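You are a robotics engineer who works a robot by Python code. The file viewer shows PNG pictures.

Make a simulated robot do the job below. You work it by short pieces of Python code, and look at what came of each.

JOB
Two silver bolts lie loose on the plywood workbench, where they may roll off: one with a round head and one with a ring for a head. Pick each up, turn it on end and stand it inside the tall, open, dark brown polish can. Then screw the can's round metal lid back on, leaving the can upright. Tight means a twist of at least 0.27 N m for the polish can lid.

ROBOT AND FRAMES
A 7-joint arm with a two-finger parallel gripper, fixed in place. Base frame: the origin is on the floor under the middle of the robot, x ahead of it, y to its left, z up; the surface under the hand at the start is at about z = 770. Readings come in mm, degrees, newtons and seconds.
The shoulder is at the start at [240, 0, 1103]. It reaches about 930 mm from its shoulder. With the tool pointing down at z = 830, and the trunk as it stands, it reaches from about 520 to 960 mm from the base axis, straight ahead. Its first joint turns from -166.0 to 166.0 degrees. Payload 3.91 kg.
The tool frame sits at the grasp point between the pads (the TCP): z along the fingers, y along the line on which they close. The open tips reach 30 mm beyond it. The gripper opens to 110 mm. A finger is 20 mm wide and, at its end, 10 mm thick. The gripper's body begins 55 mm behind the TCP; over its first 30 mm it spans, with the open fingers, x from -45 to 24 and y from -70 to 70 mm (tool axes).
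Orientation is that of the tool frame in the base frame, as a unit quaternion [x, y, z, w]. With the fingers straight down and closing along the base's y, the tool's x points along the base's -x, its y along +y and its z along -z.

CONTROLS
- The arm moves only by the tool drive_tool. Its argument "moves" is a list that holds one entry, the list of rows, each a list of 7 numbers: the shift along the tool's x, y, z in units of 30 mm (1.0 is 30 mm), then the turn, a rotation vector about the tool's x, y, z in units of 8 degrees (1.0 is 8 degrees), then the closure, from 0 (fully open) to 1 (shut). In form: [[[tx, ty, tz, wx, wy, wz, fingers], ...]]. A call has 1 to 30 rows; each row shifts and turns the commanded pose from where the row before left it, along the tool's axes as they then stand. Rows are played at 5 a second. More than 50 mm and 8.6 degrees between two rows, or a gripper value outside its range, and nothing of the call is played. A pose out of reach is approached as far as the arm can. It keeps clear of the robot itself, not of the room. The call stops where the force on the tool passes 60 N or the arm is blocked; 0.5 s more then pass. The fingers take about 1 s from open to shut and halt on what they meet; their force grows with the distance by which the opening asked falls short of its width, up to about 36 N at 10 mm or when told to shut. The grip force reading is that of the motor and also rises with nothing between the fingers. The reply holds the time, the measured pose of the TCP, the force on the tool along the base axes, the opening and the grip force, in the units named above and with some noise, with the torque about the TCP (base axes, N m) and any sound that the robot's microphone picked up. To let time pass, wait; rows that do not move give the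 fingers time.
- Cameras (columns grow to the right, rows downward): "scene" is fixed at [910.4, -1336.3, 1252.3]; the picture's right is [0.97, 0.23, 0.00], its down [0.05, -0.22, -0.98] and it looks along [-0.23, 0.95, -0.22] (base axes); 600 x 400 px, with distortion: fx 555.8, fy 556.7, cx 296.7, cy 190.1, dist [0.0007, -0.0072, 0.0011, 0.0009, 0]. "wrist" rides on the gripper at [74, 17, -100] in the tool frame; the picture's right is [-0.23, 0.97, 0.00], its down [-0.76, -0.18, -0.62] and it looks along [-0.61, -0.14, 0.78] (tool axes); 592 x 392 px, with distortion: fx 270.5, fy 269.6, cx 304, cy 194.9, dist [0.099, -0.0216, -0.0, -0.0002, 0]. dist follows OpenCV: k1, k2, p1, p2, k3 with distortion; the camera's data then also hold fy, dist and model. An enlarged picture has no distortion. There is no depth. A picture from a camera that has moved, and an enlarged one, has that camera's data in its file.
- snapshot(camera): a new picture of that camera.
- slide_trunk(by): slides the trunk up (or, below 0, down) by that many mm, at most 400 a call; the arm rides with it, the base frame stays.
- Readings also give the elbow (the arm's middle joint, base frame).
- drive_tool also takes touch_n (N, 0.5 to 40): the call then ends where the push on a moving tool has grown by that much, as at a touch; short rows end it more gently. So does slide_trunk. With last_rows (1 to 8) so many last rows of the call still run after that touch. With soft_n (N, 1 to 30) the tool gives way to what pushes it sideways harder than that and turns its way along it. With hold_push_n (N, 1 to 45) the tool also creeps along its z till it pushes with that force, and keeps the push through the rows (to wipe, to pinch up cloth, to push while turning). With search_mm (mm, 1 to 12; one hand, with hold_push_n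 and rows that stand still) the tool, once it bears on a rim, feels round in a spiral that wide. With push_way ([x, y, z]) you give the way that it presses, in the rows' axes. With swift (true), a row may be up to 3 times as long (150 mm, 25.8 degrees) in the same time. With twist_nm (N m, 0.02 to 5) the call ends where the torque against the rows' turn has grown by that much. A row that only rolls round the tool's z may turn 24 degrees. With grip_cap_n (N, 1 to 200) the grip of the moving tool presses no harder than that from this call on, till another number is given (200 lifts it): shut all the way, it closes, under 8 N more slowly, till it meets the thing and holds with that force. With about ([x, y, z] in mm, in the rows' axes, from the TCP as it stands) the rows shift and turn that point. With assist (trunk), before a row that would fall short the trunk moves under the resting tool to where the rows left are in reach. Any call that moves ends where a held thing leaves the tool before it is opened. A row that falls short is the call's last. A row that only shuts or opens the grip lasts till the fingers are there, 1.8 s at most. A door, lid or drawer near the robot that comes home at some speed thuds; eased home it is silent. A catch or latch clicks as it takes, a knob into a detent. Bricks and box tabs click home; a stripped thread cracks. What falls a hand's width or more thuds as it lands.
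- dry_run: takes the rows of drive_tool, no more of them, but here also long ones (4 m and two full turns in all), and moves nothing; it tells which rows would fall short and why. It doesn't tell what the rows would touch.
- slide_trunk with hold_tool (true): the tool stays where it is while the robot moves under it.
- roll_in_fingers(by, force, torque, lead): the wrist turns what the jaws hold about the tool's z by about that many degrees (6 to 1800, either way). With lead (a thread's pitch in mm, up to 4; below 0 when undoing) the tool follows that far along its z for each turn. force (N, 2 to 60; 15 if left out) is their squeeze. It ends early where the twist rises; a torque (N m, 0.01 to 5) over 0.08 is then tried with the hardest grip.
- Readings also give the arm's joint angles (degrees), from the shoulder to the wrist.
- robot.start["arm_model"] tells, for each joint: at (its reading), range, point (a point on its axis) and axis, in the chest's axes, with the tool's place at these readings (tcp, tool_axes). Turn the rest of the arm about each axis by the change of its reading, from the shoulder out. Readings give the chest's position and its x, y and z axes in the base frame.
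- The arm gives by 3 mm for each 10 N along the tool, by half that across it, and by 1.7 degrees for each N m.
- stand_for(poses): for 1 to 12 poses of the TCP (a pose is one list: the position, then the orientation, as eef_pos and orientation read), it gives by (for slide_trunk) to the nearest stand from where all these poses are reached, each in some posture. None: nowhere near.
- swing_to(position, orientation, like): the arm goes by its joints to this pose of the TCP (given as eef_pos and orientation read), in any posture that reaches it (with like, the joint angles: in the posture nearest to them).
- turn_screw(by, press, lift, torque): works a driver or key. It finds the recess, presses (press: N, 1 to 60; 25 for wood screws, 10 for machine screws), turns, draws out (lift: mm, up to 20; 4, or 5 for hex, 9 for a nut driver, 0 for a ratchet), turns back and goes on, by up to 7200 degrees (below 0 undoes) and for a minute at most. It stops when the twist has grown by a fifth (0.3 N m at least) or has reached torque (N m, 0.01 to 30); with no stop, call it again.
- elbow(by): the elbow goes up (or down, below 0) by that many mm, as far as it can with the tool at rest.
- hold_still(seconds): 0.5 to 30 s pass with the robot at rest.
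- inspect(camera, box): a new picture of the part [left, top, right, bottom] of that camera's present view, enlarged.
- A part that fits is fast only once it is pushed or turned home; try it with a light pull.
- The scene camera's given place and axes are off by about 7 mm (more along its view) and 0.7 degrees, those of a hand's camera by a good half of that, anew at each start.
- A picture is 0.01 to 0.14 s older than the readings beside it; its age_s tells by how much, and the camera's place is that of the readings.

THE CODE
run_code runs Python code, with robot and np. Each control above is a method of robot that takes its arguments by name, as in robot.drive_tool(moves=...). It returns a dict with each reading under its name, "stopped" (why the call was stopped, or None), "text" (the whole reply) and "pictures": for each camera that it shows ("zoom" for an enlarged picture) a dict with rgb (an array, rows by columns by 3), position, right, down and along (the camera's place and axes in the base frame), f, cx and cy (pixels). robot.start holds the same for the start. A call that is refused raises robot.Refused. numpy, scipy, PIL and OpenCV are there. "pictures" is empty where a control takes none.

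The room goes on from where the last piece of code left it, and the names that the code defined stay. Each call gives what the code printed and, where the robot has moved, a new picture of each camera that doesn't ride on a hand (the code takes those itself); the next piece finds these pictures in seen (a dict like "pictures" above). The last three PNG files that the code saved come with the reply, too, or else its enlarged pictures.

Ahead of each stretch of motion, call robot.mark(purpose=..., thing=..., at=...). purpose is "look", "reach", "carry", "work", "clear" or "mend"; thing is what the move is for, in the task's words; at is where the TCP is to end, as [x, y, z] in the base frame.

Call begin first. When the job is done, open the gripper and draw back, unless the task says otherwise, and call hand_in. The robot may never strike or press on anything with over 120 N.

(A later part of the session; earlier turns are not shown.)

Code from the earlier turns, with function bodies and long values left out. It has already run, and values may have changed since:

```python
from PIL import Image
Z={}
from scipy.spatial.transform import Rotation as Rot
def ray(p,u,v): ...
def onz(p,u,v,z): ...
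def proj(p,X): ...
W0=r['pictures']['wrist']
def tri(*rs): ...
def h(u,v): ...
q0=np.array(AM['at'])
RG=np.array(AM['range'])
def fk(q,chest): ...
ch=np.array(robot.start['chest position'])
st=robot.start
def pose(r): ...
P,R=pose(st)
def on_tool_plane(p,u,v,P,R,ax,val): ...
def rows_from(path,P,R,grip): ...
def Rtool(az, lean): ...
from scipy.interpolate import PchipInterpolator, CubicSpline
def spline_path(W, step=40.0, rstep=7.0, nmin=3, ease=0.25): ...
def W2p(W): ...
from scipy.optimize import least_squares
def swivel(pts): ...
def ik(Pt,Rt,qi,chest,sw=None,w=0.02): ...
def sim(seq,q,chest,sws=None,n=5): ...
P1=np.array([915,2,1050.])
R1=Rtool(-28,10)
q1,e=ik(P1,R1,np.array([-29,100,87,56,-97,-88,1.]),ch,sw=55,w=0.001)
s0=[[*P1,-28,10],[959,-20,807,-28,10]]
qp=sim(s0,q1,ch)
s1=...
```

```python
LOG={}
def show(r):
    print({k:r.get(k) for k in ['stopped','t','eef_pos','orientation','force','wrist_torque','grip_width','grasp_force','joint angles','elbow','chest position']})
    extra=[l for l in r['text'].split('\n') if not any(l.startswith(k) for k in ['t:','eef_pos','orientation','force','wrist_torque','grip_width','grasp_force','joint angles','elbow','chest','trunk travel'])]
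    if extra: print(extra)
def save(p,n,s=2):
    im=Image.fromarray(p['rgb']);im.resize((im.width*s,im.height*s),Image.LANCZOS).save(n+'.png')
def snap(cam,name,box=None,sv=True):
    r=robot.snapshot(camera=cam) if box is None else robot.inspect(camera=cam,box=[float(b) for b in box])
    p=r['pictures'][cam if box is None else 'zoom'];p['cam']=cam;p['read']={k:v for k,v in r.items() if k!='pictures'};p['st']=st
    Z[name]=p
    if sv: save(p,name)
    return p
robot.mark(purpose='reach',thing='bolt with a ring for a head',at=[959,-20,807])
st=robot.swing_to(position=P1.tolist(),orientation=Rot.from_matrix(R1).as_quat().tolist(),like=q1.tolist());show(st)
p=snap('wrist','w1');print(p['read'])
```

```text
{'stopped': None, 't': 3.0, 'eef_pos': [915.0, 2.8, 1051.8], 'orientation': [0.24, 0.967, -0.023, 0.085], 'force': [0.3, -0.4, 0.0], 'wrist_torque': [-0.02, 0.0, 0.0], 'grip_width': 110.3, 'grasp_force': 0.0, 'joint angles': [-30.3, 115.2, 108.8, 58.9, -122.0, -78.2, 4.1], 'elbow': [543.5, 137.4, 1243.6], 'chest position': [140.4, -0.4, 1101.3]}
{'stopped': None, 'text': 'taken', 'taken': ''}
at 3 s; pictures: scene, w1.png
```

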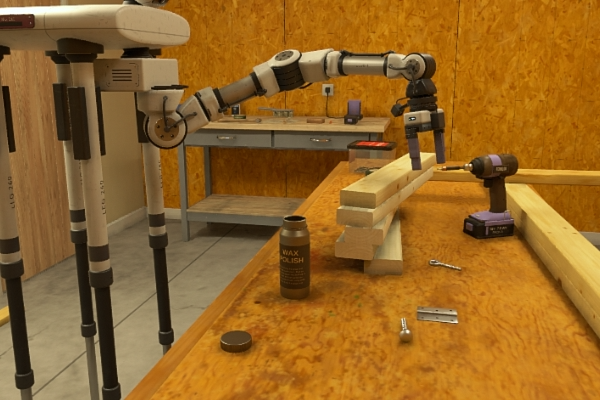

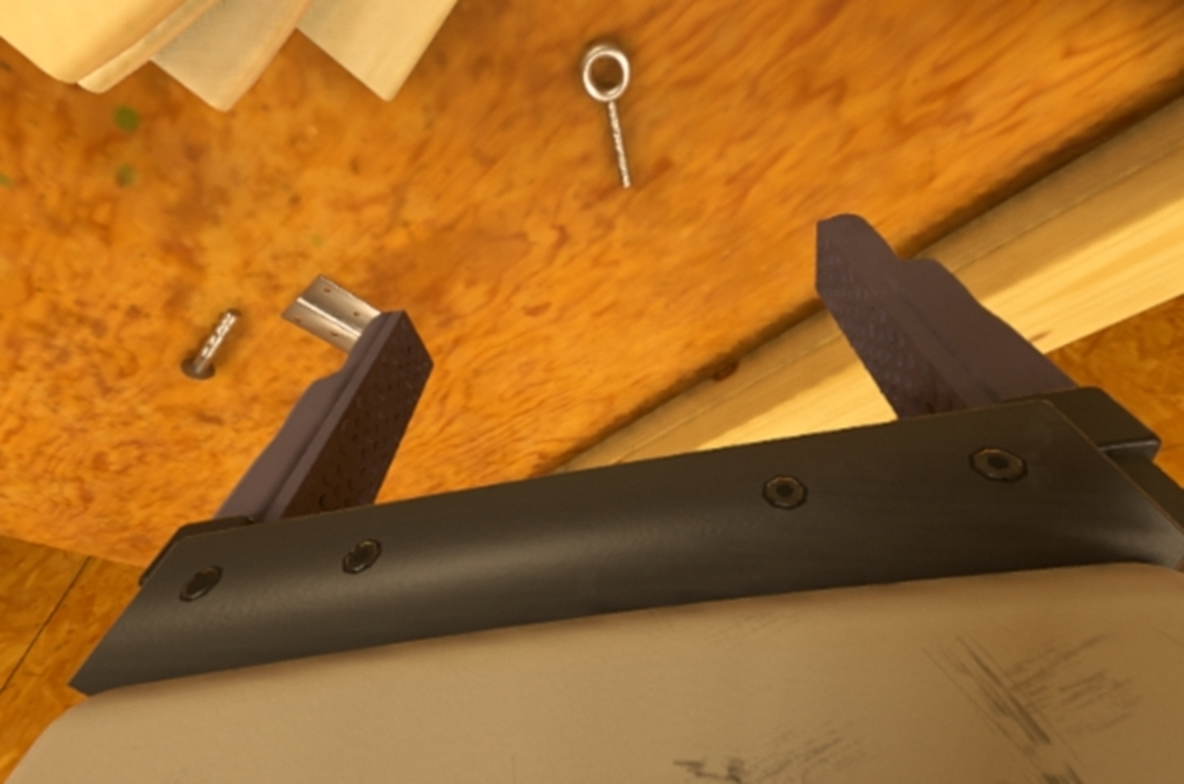

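```python
snap('wrist','w1ring',[245,15,365,100]);snap('wrist','w1round',[75,125,195,205]);snap('wrist','w1wood',[0,0,230,110])
p=Z['w1'];P,R=pose(st)
print('cam in tool',R.T@(p['position']-P),R.T@p['right'],R.T@p['down'],R.T@p['along'])
print('ring',onz(p,*h(606,72),776),onz(p,*h(627,186),776))
print('green',tri(ray(p,*h(126,118)),ray(Z['wcan'],*h(900,419))))
```

```text
cam in tool [ 72.4   17.22 -99.4 ] [-0.23  0.97  0.  ] [-0.76 -0.18 -0.62] [-0.61 -0.14  0.78]
ring [944.71 -11.83 776.  ] [1007.2   -46.91  776.  ]
green (array([ 779.14, -247.32,  776.24]), [0.42, 0.42])
at 3 s; pictures: w1ring.png, w1round.png, w1wood.png
```

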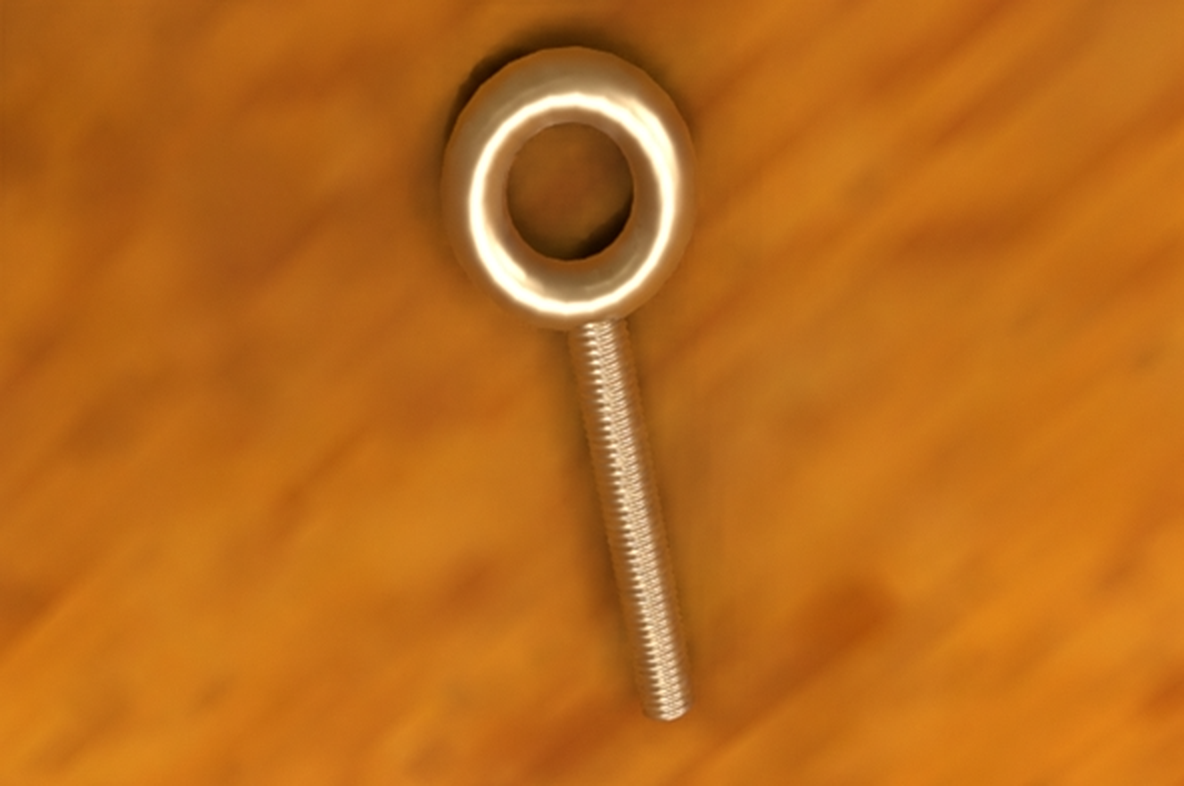

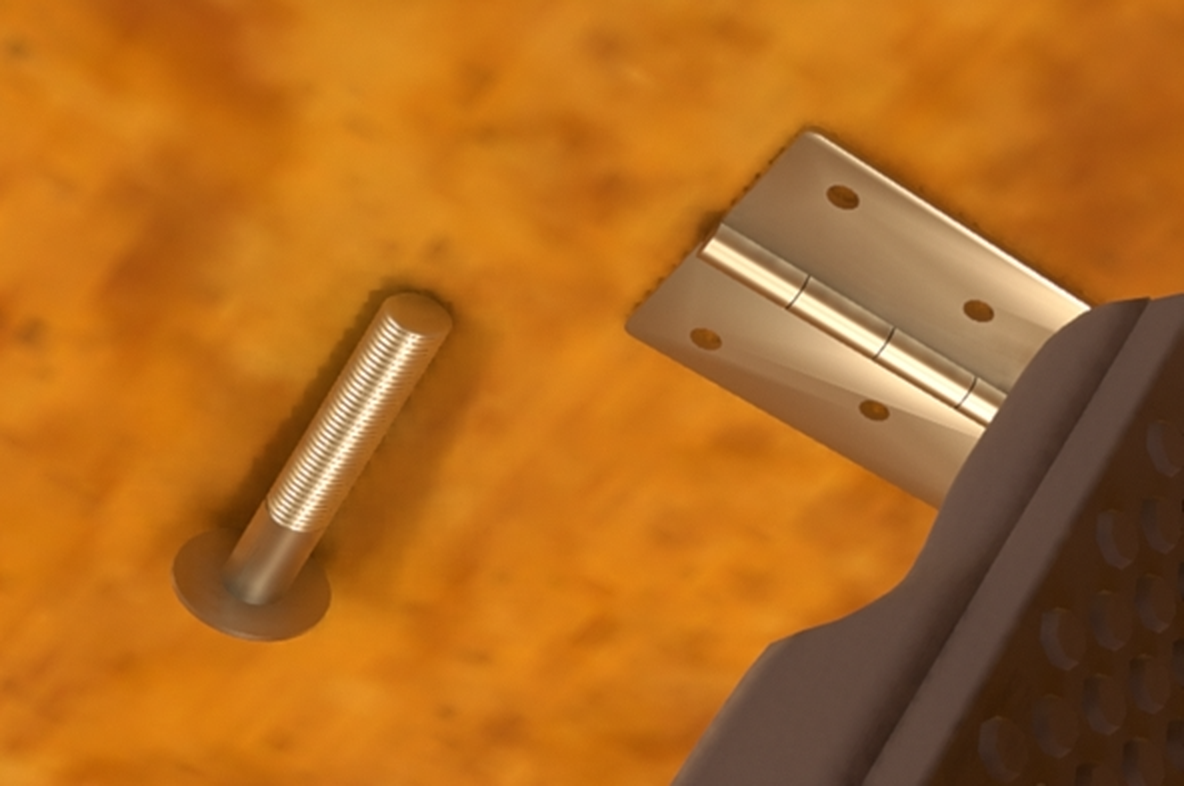

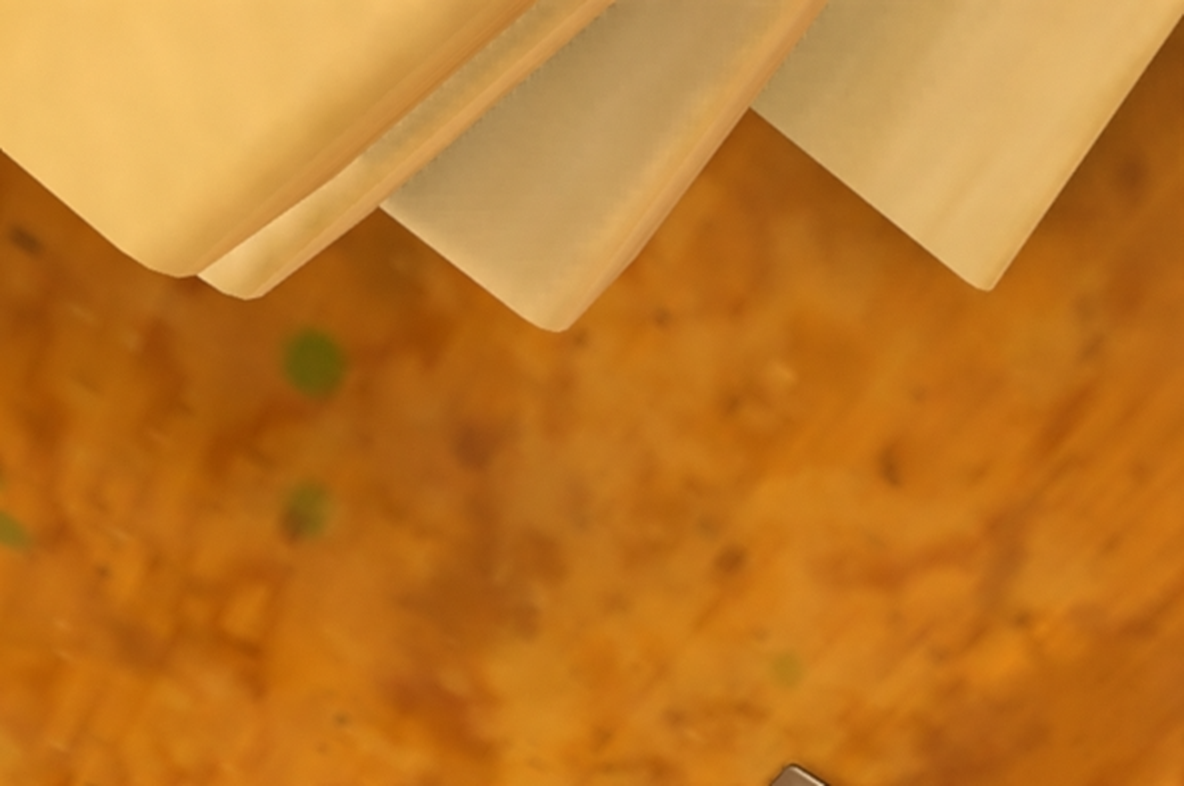

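```python
p=snap('scene','s1hand',[385,110,475,175])
print((proj(p,[P+R@np.array(q) for q in [(10,55,30),(-10,55,30),(10,-55,30),(-10,-55,30)]])+.5)*2-.5)
```

```text
[[707.36 617.64]
 [798.89 611.36]
 [432.37 689.78]
 [526.81 683.87]]
at 3 s; pictures: s1hand.png
```

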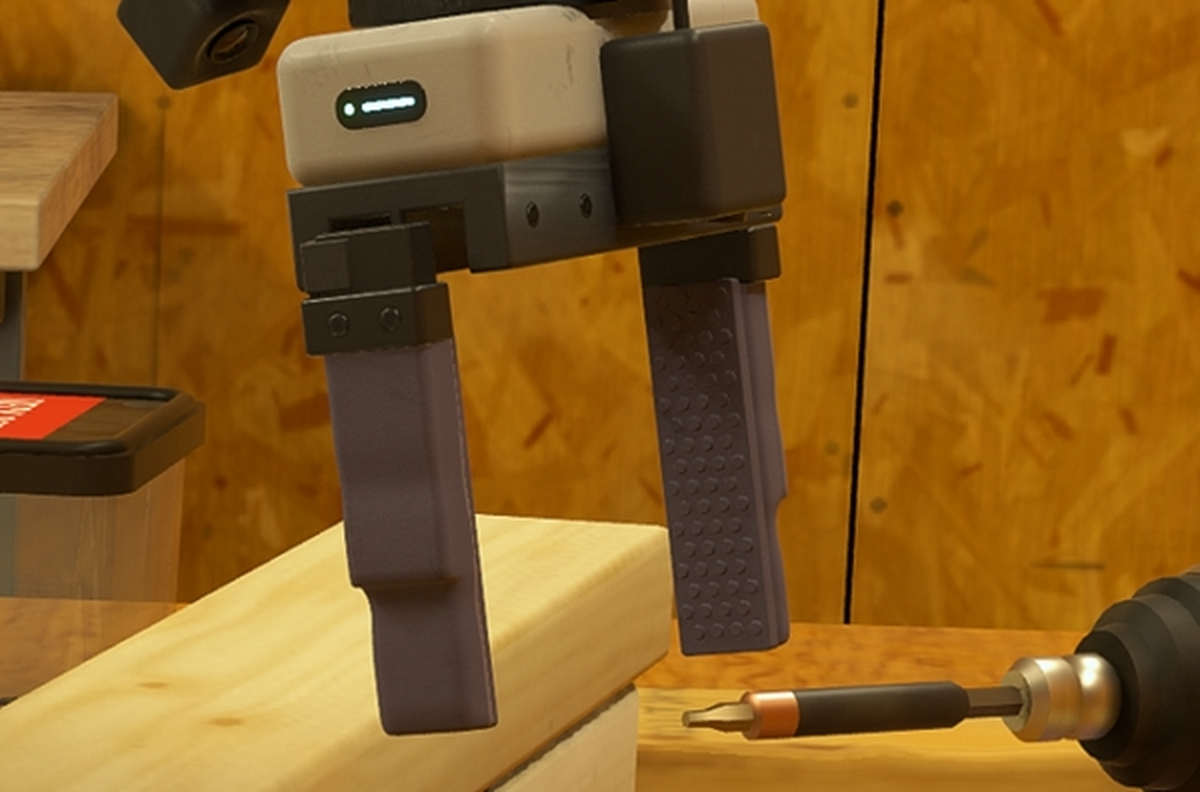

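```python
for k in ['can','lid','bolts','ring','round','wide','neck','hand']: Z[k]['cam']='scene';Z[k]['st']=robot.start
for k in ['wcan','f1','f2']: Z[k]['cam']='wrist';Z[k]['st']=robot.start
W0['cam']='wrist';W0['st']=robot.start;Z['w0']=W0
CAL={'scene':np.zeros(6),'wrist':np.zeros(6)}
def cor(p,cal=None):
    c=(cal or CAL)[p['cam']]
    M=np.stack([p['right'],p['down'],p['along']],1)
    U,_,Vt=np.linalg.svd(M);M=U@Vt
    M2=M@Rot.from_rotvec(np.radians(c[:3])).as_matrix()
    q={k:p[k] for k in ('f','fy','cx','cy','dist','rgb') if k in p};q.update(position=p['position']+M@c[3:],right=M2[:,0],down=M2[:,1],along=M2[:,2]);return q
OBS={ # name: [(pic,u,v)]
'mouth':[('neck',*h(590,206)),('wcan',*h(302,460))],
'g1':[('bolts',36,186),('wcan',*h(900,419)),('w1wood',*h(314,362))],
'g2':[('bolts',47,216),('wcan',*h(829,460)),('w1wood',*h(307,508))],
'brown':[('can',152,385),('wcan',*h(360,8))],
'head':[('round',286,261),('wcan',*h(660,698)),('w1round',*h(251,585))],
'rtip':[('round',261,104),('w1round',*h(418,314))],
'h1':[('round',448,77),('w1round',*h(706,339))],
'h2':[('bolts',325,262),('w1round',*h(874,410))],
'h3':[('bolts',273.5,227),('w1round',*h(843,197))],
'h4':[('bolts',324.5,236),('w1round',*h(978,311))],
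'ringc':[('ring',147,178),('w1ring',*h(570,190))],
'ringtip':[('ring',409,244),('w1ring',*h(668,708))],
}
ONT={'g1':0,'g2':0,'brown':0,'ringc':4,'ringtip':4,'h1':1.5,'h2':1.5,'h3':1.5,'h4':1.5,'rtip':5}
TOOLOBS=[('f1',(10,-55,30),*h(604,146)),('f1',(-10,-55,30),*h(743,408)),('f2',(10,55,30),*h(303,152)),('f2',(-10,55,30),*h(300,482)),
 ('hand',(10,55,30),*h(610,736)),('hand',(-10,55,30),*h(664,737)),('s1hand',(10,55,30),*h(681,656)),('s1hand',(-10,55,30),*h(771,651)),('s1hand',(-10,-55,30),*h(498,725))]
def BA(verbose=True,zprior=(772,8)):
    global CAL,PTS,ZT
    names=list(OBS)
    X0=[tri(*[ray(cor(Z[o[0]]),o[1],o[2]) for o in OBS[n]])[0] for n in names]
    views=sorted({Z[o[0]]['st']['t'] for n in names for o in OBS[n] if Z[o[0]]['cam']=='wrist'})
    pics={o[0] for n in names for o in OBS[n]}|{o[0] for o in TOOLOBS}
    def f(x,lab=None):
        cal={'scene':x[:6],'wrist':x[6:12]};zt=x[12];X=x[13:13+3*len(names)].reshape(-1,3);V=x[13+3*len(names):].reshape(-1,3)
        C={k:cor(Z[k],cal) for k in pics}
        e=[*(x[:3]/.5),*(x[3:6]/[5,5,9]),*(x[6:9]/.3),*(x[9:12]/[2.5,2.5,4]),(zt-zprior[0])/zprior[1],*(V.ravel()/.3)]
        for n,Xi in zip(names,X):
            for k,u,v in OBS[n]:
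                c=C[k];Xj=Xi+(V[views.index(Z[k]['st']['t'])] if Z[k]['cam']=='wrist' else 0)
                dep=(Xj-c['position'])@c['along']
                d=(proj(c,Xj)[0]-[u,v])/c['f']*dep
                e+=list(d/(0.15+dep*0.0003))
                if lab is not None: lab.append((n,k,np.round(d,2)))
            if n in ONT: e.append((Xi[2]-zt-ONT[n])/.4)
        for k,pt,u,v in TOOLOBS:
            P,R=pose(Z[k]['st']);Xi=P+R@np.array(pt);c=C[k];dep=(Xi-c['position'])@c['along']
            d=(proj(c,Xi)[0]-[u,v])/c['f']*dep;e+=list(d/.8)
            if lab is not None: lab.append((pt,k,np.round(d,2)))
        return np.array(e)
    s=least_squares(f,np.r_[CAL['scene'],CAL['wrist'],772,np.ravel(X0),np.zeros(3*len(views))])
    x=s.x;CAL={'scene':x[:6],'wrist':x[6:12]};ZT=x[12];PTS=dict(zip(names,x[13:13+3*len(names)].reshape(-1,3)))
    sd=np.sqrt(np.diag(np.linalg.inv(s.jac.T@s.jac)))
    print(CAL,'ZT %.2f +- %.2f'%(ZT,sd[12]),'cost %.1f'%s.cost)
    for i,n in enumerate(names): print(n,PTS[n],sd[13+3*i:16+3*i])
    if verbose:
        lab=[];f(x,lab)
        for l in lab:
            if np.abs(l[2]).max()>.5: print(l)
BA()
c=cor(Z['w1wood'])
print('top',onz(c,*h(185,275),ZT+189),onz(c,*h(490,0),ZT+189))
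print('4',onz(c,*h(255,297),ZT+151),onz(c,*h(600,0),ZT+151))
print('3',onz(c,*h(565,330),ZT+113),onz(c,*h(800,0),ZT+113))
print('1',onz(c,*h(992,290),ZT+37),onz(c,*h(1184,15),ZT+37))
```

```text
{'scene': array([ 0.22,  0.33,  0.28, -4.54, -3.91, -4.1 ]), 'wrist': array([-0.04, -0.08, -0.3 , -0.35,  2.3 , -0.1 ])} ZT 783.19 +- 0.79 cost 12.8
mouth [ 651.   -262.55  949.77] [0.77 0.97 0.73]
g1 [ 780.98 -247.21  782.84] [0.67 0.75 0.81]
g2 [ 792.4  -286.33  783.06] [0.67 0.8  0.83]
brown [ 585.94 -320.25  783.06] [0.85 1.04 0.85]
head [ 889.14 -426.76  795.21] [0.69 0.99 0.94]
rtip [ 882.06 -349.88  788.11] [0.62 0.91 0.84]
h1 [ 916.71 -323.97  784.9 ] [0.59 0.87 0.84]
h2 [ 943.83 -318.33  784.94] [0.58 0.87 0.83]
h3 [ 916.71 -279.16  784.86] [0.57 0.81 0.83]
h4 [ 943.91 -285.    784.85] [0.56 0.82 0.83]
ringc [942.56 -12.82 787.08] [0.53 0.68 0.82]
ringtip [1002.27  -46.4   787.18] [0.59 0.68 0.81]
((-10, -55, 30), 'f1', array([-0.03,  0.51]))
((-10, 55, 30), 'f2', array([0.1 , 0.61]))
((-10, -55, 30), 's1hand', array([ 1. , -0.2]))
top [803.93 -84.39 972.19] [814.24 -37.41 972.19]
4 [ 800.87 -113.64  934.19] [814.94 -50.33 934.19]
3 [ 824.42 -116.78  896.19] [826.28 -51.1  896.19]
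1 [ 869.   -102.34  820.19] [864.99 -37.66 820.19]
at 3 s; pictures: none, as the robot has not moved
```

```python
def clo(w): return float(np.clip(1-w/110.,0,1))
def cur():
    return pose(st)
def azlean(R):
    y=R[:,1];az=np.degrees(np.arctan2(-y[0],y[1]));t=np.array([np.cos(np.radians(az)),np.sin(np.radians(az)),0])
    return az,np.degrees(np.arctan2(R[:,2]@t,-R[2,2]))
def drive(path,grip,**kw):
    global st
    P,R=cur()
    st=robot.drive_tool(moves=[rows_from(path,P,R,grip)],**kw);show(st)
    P,R=cur();print('err',P-path[-1][0],np.degrees(Rot.from_matrix(R@path[-1][1].T).as_rotvec()))
    return st
t=PTS['ringtip']-PTS['ringc'];t[2]=0;t/=np.linalg.norm(t);az=np.degrees(np.arctan2(t[1],t[0]))
Rg=Rtool(az,8);T=PTS['ringc']+28*t;T[2]=ZT+2.4;Pg=T-30*Rg[:,2];print(az,Pg)
P,R=cur()
path=spline_path([[*P,*azlean(R)],[952,-18,960,az,8.5],[*(Pg+[0,0,38]),az,8]],step=35)
n=len(path);g=np.minimum(1,np.arange(1,n+1)/(n-3))*clo(30)
print(robot.dry_run(moves=[rows_from(path+[(Pg,Rg)],P,R,0.7)])['text'])
drive(path,g)
snap('wrist','w2');snap('scene','s2',[380,190,500,280]);
```

```text
-29.3535077118762 [963.33 -24.5  815.29]
every row is in reach
{'stopped': None, 't': 4.9, 'eef_pos': [963.9, -24.6, 852.7], 'orientation': [0.254, 0.965, -0.017, 0.069], 'force': [-0.5, 0.9, -0.2], 'wrist_torque': [-0.01, 0.01, 0.01], 'grip_width': 29.7, 'grasp_force': 0.1, 'joint angles': [-17.6, 94.1, 113.2, 40.3, -112.0, -70.5, 10.1], 'elbow': [591.2, 79.1, 1116.8], 'chest position': [140.4, -0.4, 1101.8]}
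["joints allow a turn about the tool's z of: [160.0, -190.0]"]
err [ 0.57 -0.1  -0.59] [ 0.04 -0.19 -0.13]
at 5 s; pictures: scene, w2.png, s2.png
```

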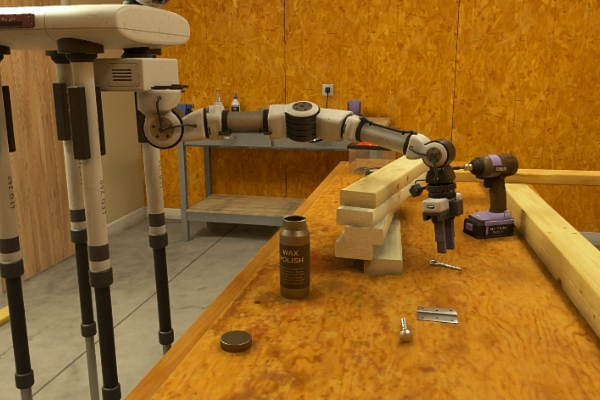

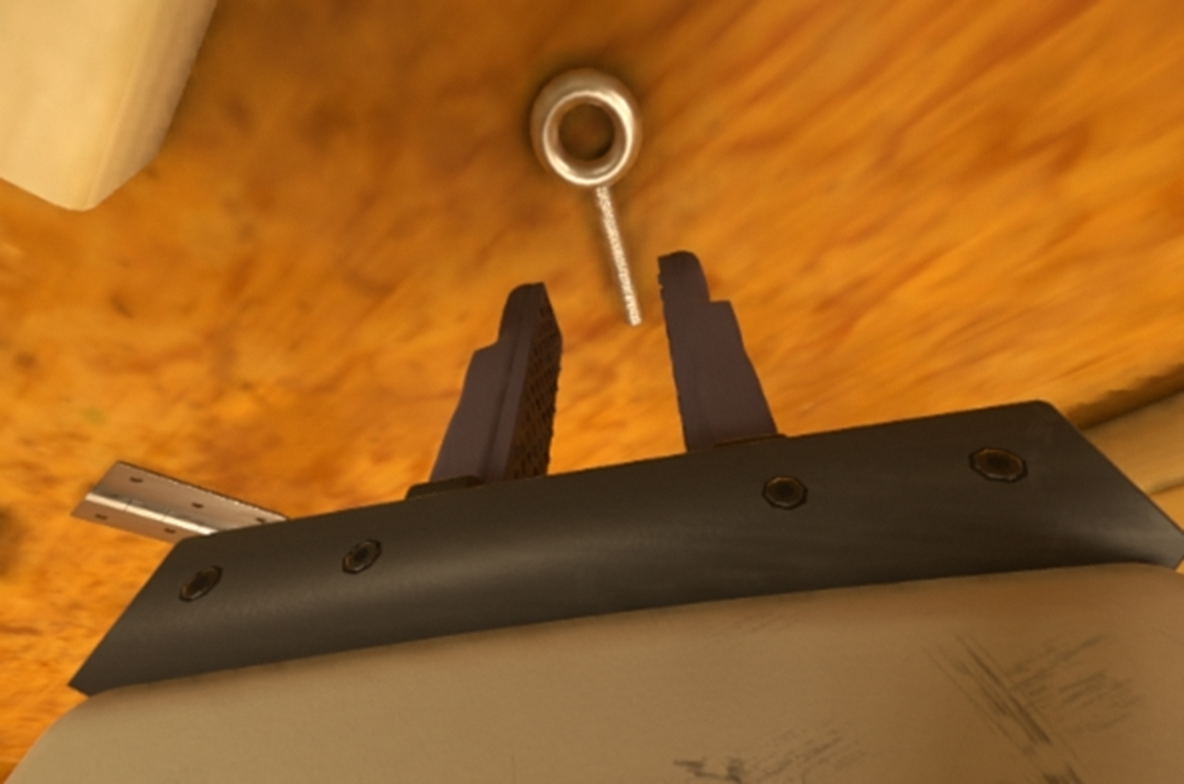

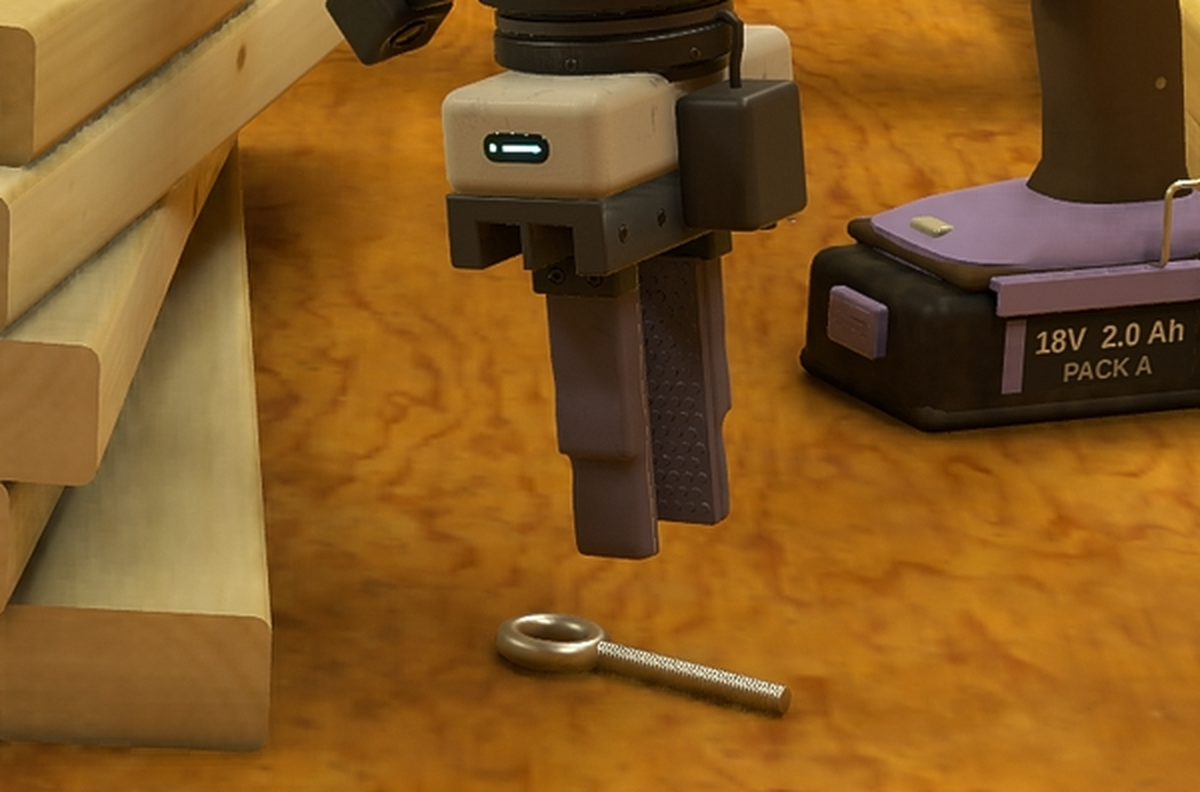

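```python
snap('wrist','w2ring',[200,25,410,175]);snap('wrist','w2hinge',[25,195,145,275]);snap('scene','s2z',[415,232,475,272]);
```

```text
at 5 s; pictures: w2ring.png, w2hinge.png, s2z.png
```

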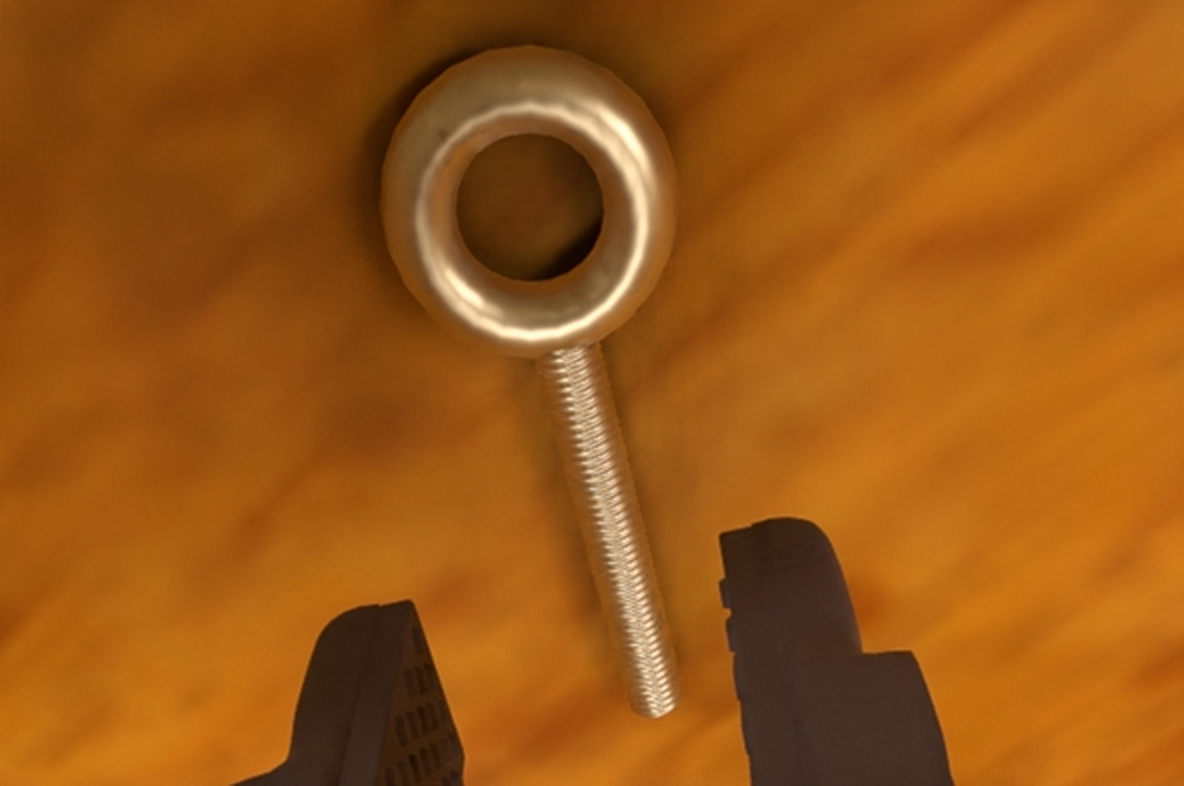

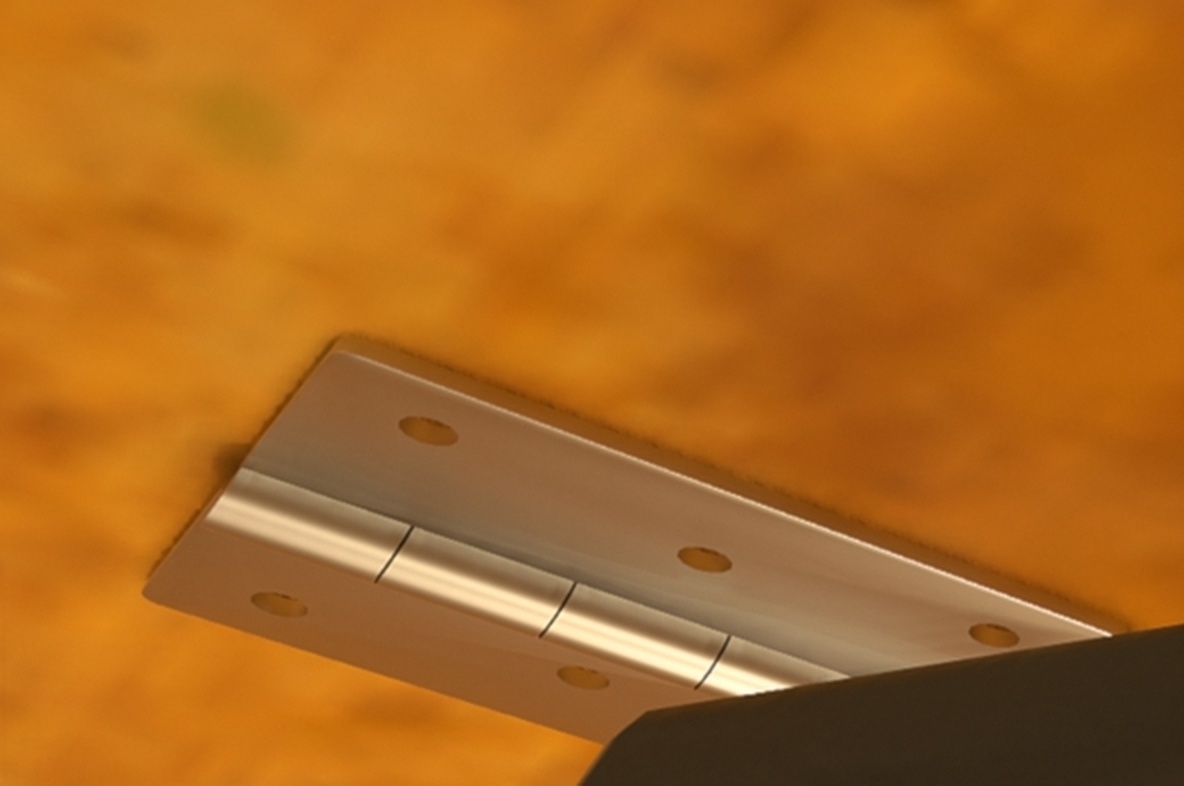

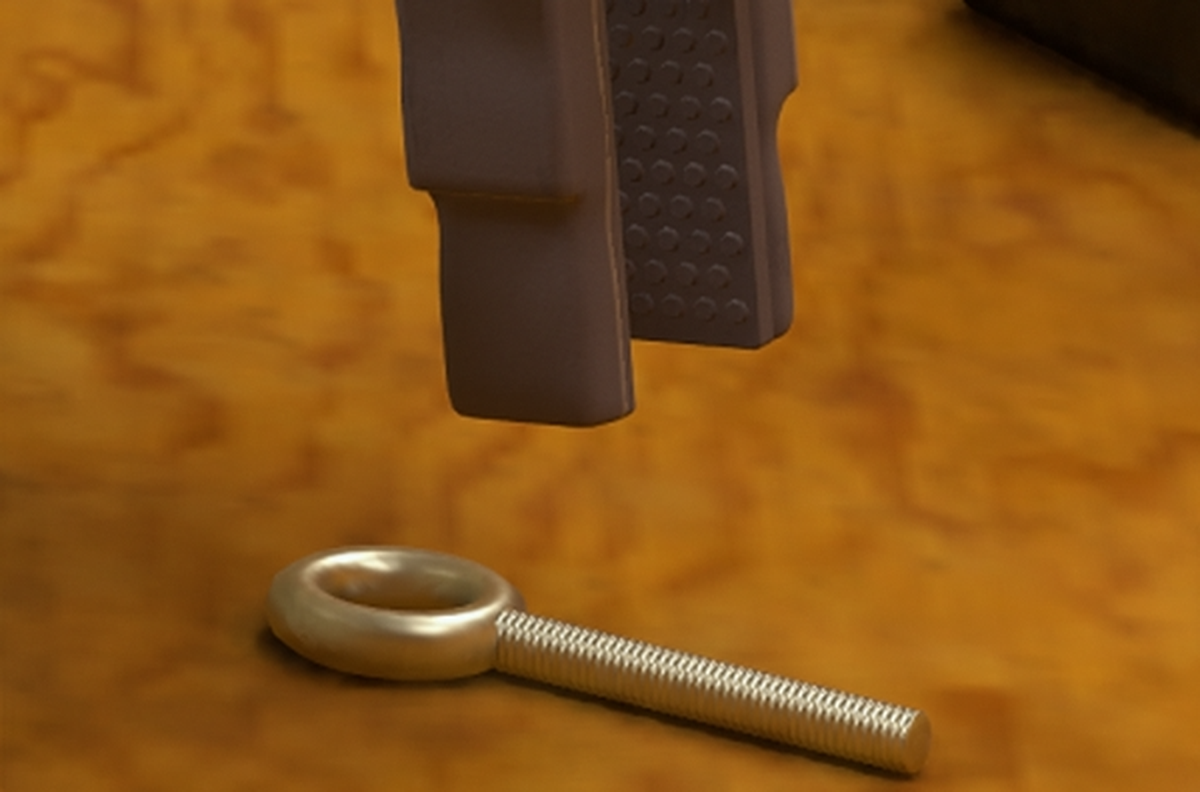

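```python
OBS['ringc']+=[('w2ring',*h(530.5,209))];OBS['ringtip']+=[('w2ring',*h(655,703))]
OBS['h1']+=[('w2hinge',*h(280,603))];OBS['h2']+=[('w2hinge',*h(583,677))];OBS['h3']+=[('w2hinge',*h(429,430))];OBS['h4']+=[('w2hinge',*h(705,559))]
TOOLOBS+=[('w2ring',(10,-15,30),*h(412,599)),('w2ring',(10,15,30),*h(720,533)),('s2z',(-10,15,30),*h(760,350)),('s2z',(-10,-15,30),*h(635,413))]
BA()
P,R=cur();print('cam in tool',R.T@(Z['w2']['position']-P))
```

```text
{'scene': array([ 0.25,  0.44,  0.29, -8.04, -2.41, -7.58]), 'wrist': array([ 0.14, -0.  , -0.18, -0.24,  3.25, -1.52])} ZT 781.15 +- 0.51 cost 24.1
mouth [ 649.89 -262.38  948.7 ] [0.67 0.9  0.64]
g1 [ 779.84 -246.74  780.92] [0.53 0.61 0.56]
g2 [ 791.31 -285.97  781.07] [0.54 0.65 0.57]
brown [ 584.38 -320.12  781.16] [0.68 0.9  0.6 ]
head [ 888.37 -426.73  792.86] [0.59 0.81 0.66]
rtip [ 881.4  -349.65  786.05] [0.53 0.76 0.57]
h1 [ 916.21 -323.64  782.81] [0.47 0.72 0.54]
h2 [ 943.52 -318.    782.83] [0.45 0.71 0.54]
h3 [ 916.28 -278.77  782.82] [0.44 0.67 0.54]
h4 [ 943.64 -284.57  782.74] [0.44 0.67 0.54]
ringc [942.59 -11.11 785.05] [0.38 0.45 0.55]
ringtip [1002.64  -44.97  785.12] [0.42 0.47 0.53]
('g1', 'wcan', array([0.51, 0.25]))
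((10, -55, 30), 'f1', array([-0.34, -0.61]))
((10, 55, 30), 'f2', array([-0.96, -0.38]))
((-10, 55, 30), 'f2', array([-0.87,  0.33]))
((10, 55, 30), 'hand', array([-0.15,  0.64]))
((10, 55, 30), 's1hand', array([-0.23, -0.59]))
((-10, 55, 30), 's1hand', array([-0.05, -0.89]))
((-10, -55, 30), 's1hand', array([ 1.08, -0.82]))
((10, -15, 30), 'w2ring', array([ 1.07, -0.26]))
((-10, -15, 30), 's2z', array([ 0.67, -0.1 ]))
cam in tool [ 73.36  17.31 -99.76]
at 5 s; pictures: none, as the robot has not moved
```

```python
t=PTS['ringtip']-PTS['ringc'];t[2]=0;t/=np.linalg.norm(t);az=np.degrees(np.arctan2(t[1],t[0]))
Rg=Rtool(az,8);T=PTS['ringc']+28.5*t;T[2]=ZT+1.4+0.4;Pg=T-30*Rg[:,2];print(az,Pg)
robot.mark(purpose='reach',thing='bolt with a ring for a head',at=Pg.tolist())
path=[(Pg+[0,0,d],Rg) for d in (30,20,12,7,4,2.2,1,0)]
drive(path,clo(26),touch_n=3)
snap('wrist','w3',[200,60,410,200]);snap('scene','s3',[415,236,475,276]);
```

```text
-29.412270493974354 [963.77 -23.06 812.66]
{'stopped': None, 't': 7.4, 'eef_pos': [963.1, -22.7, 811.2], 'orientation': [0.255, 0.964, -0.016, 0.069], 'force': [0.1, -0.1, -0.9], 'wrist_torque': [0.0, -0.01, -0.01], 'grip_width': 25.9, 'grasp_force': 0.1, 'joint angles': [-16.7, 90.7, 115.0, 38.3, -112.1, -67.4, 11.3], 'elbow': [592.9, 71.6, 1095.6], 'chest position': [140.6, -0.1, 1103.3]}
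["joints allow a turn about the tool's z of: [160.0, -190.0]"]
err [-0.67  0.36 -1.46] [ 0.16 -0.23 -0.2 ]
at 7 s; pictures: scene, w3.png, s3.png
```

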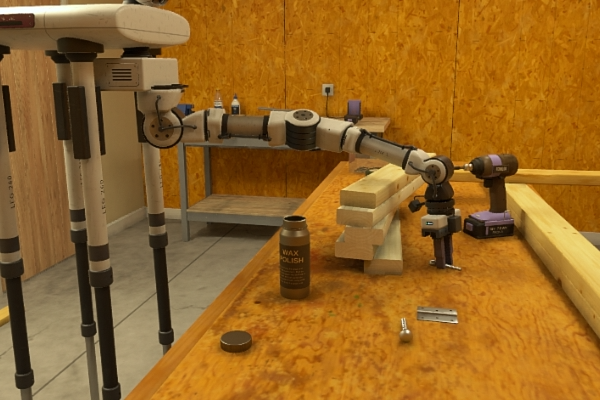

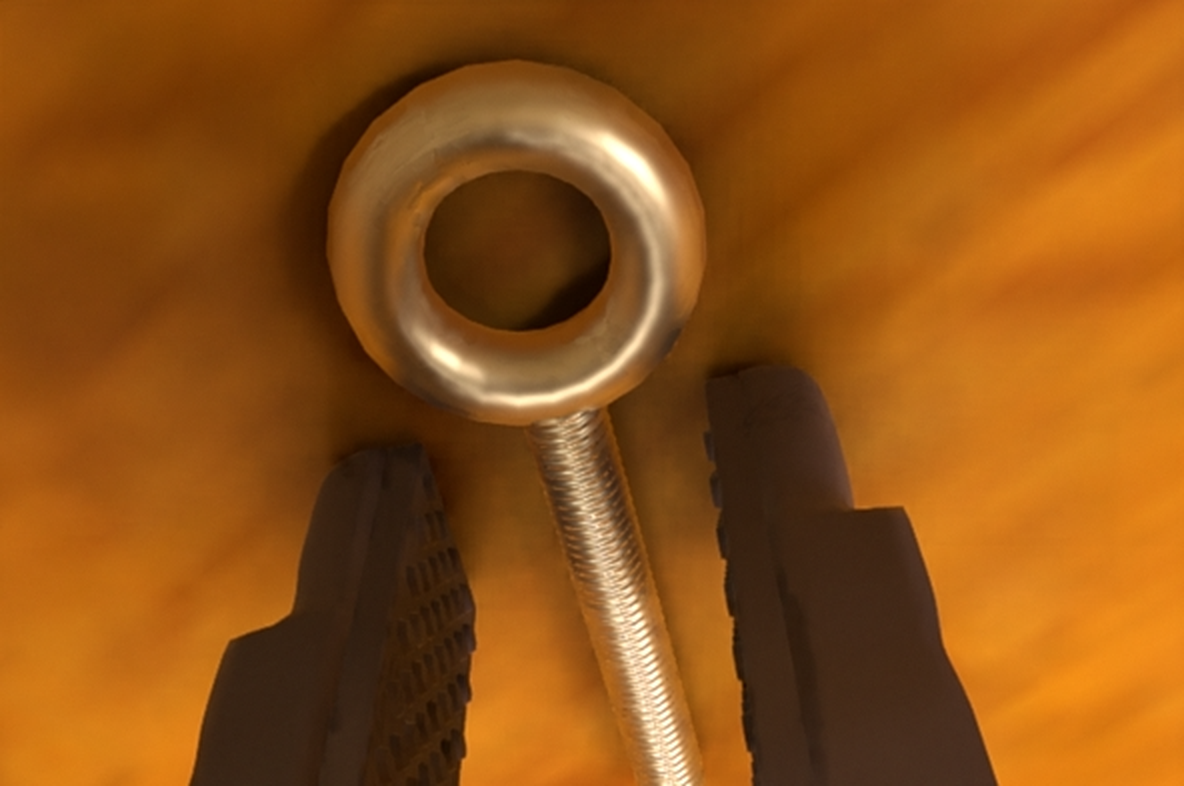

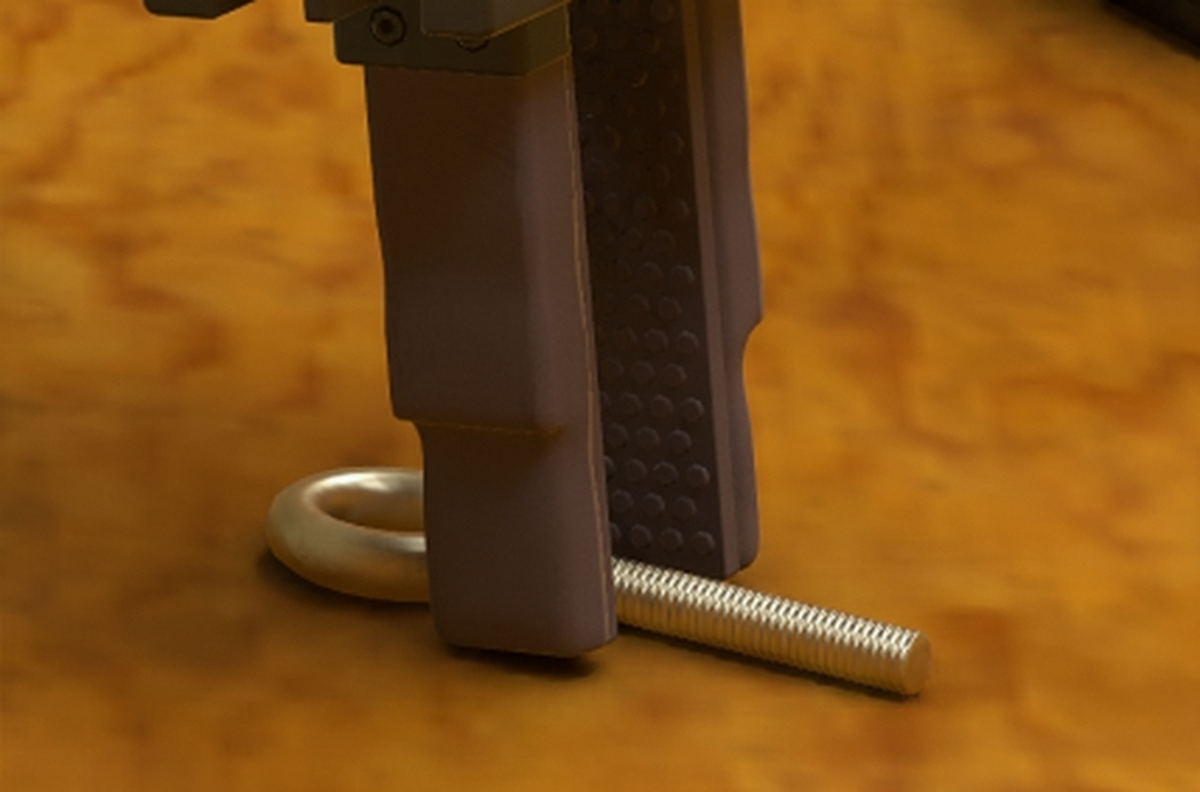

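```python
OBS['ringc']+=[('w3',*h(518,253))]
TOOLOBS+=[('s3',(-10,13,30),*h(723,579)),('s3',(-10,-13,30),*h(619,638))]
BA(False)
P,R=cur();print('cam in tool',R.T@(Z['w3']['position']-P))
print('ring in tool',R.T@(PTS['ringc']-P),R.T@(PTS['ringtip']-P))
st=robot.drive_tool(moves=[[[0,0,0,0,0,0,1]]]);show(st)
snap('wrist','w4',[200,60,410,200]);snap('scene','s4',[415,236,475,276]);
```

```text
{'scene': array([ 0.24,  0.48,  0.3 , -9.21, -2.38, -9.2 ]), 'wrist': array([ 0.15,  0.04, -0.1 , -0.51,  3.26, -1.81])} ZT 780.46 +- 0.45 cost 31.3
mouth [ 649.41 -262.2   948.28] [0.64 0.89 0.62]
g1 [ 779.62 -246.67  780.22] [0.49 0.58 0.51]
g2 [ 791.09 -285.93  780.35] [0.5  0.61 0.52]
brown [ 583.91 -319.86  780.44] [0.64 0.86 0.55]
head [ 888.17 -426.86  792.05] [0.56 0.77 0.6 ]
rtip [ 881.28 -349.72  785.34] [0.5  0.72 0.52]
h1 [ 916.14 -323.76  782.12] [0.44 0.68 0.49]
h2 [ 943.49 -318.15  782.15] [0.43 0.67 0.49]
h3 [ 916.23 -278.87  782.15] [0.42 0.63 0.48]
h4 [ 943.64 -284.71  782.07] [0.41 0.64 0.48]
ringc [942.9  -10.74 784.32] [0.34 0.4  0.48]
ringtip [1003.03  -44.84  784.48] [0.39 0.44 0.47]
cam in tool [  73.15   18.3  -100.87]
ring in tool [27.04  0.29 23.3 ] [-41.42   0.37  32.91]
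{'stopped': None, 't': 8.2, 'eef_pos': [963.3, -23.1, 811.2], 'orientation': [0.255, 0.965, -0.019, 0.065], 'force': [-1.2, -0.8, 0.3], 'wrist_torque': [0.01, 0.03, 0.01], 'grip_width': 6.5, 'grasp_force': 36.0, 'joint angles': [-16.2, 90.4, 114.8, 37.0, -112.3, -68.2, 11.9], 'elbow': [595.7, 66.9, 1088.0], 'chest position': [140.6, -0.1, 1103.3]}
['mean force: [0.15, 0.01, 0.21]', "joints allow a turn about the tool's z of: [160.0, -190.0]"]
at 8 s; pictures: scene, w4.png, s4.png
```

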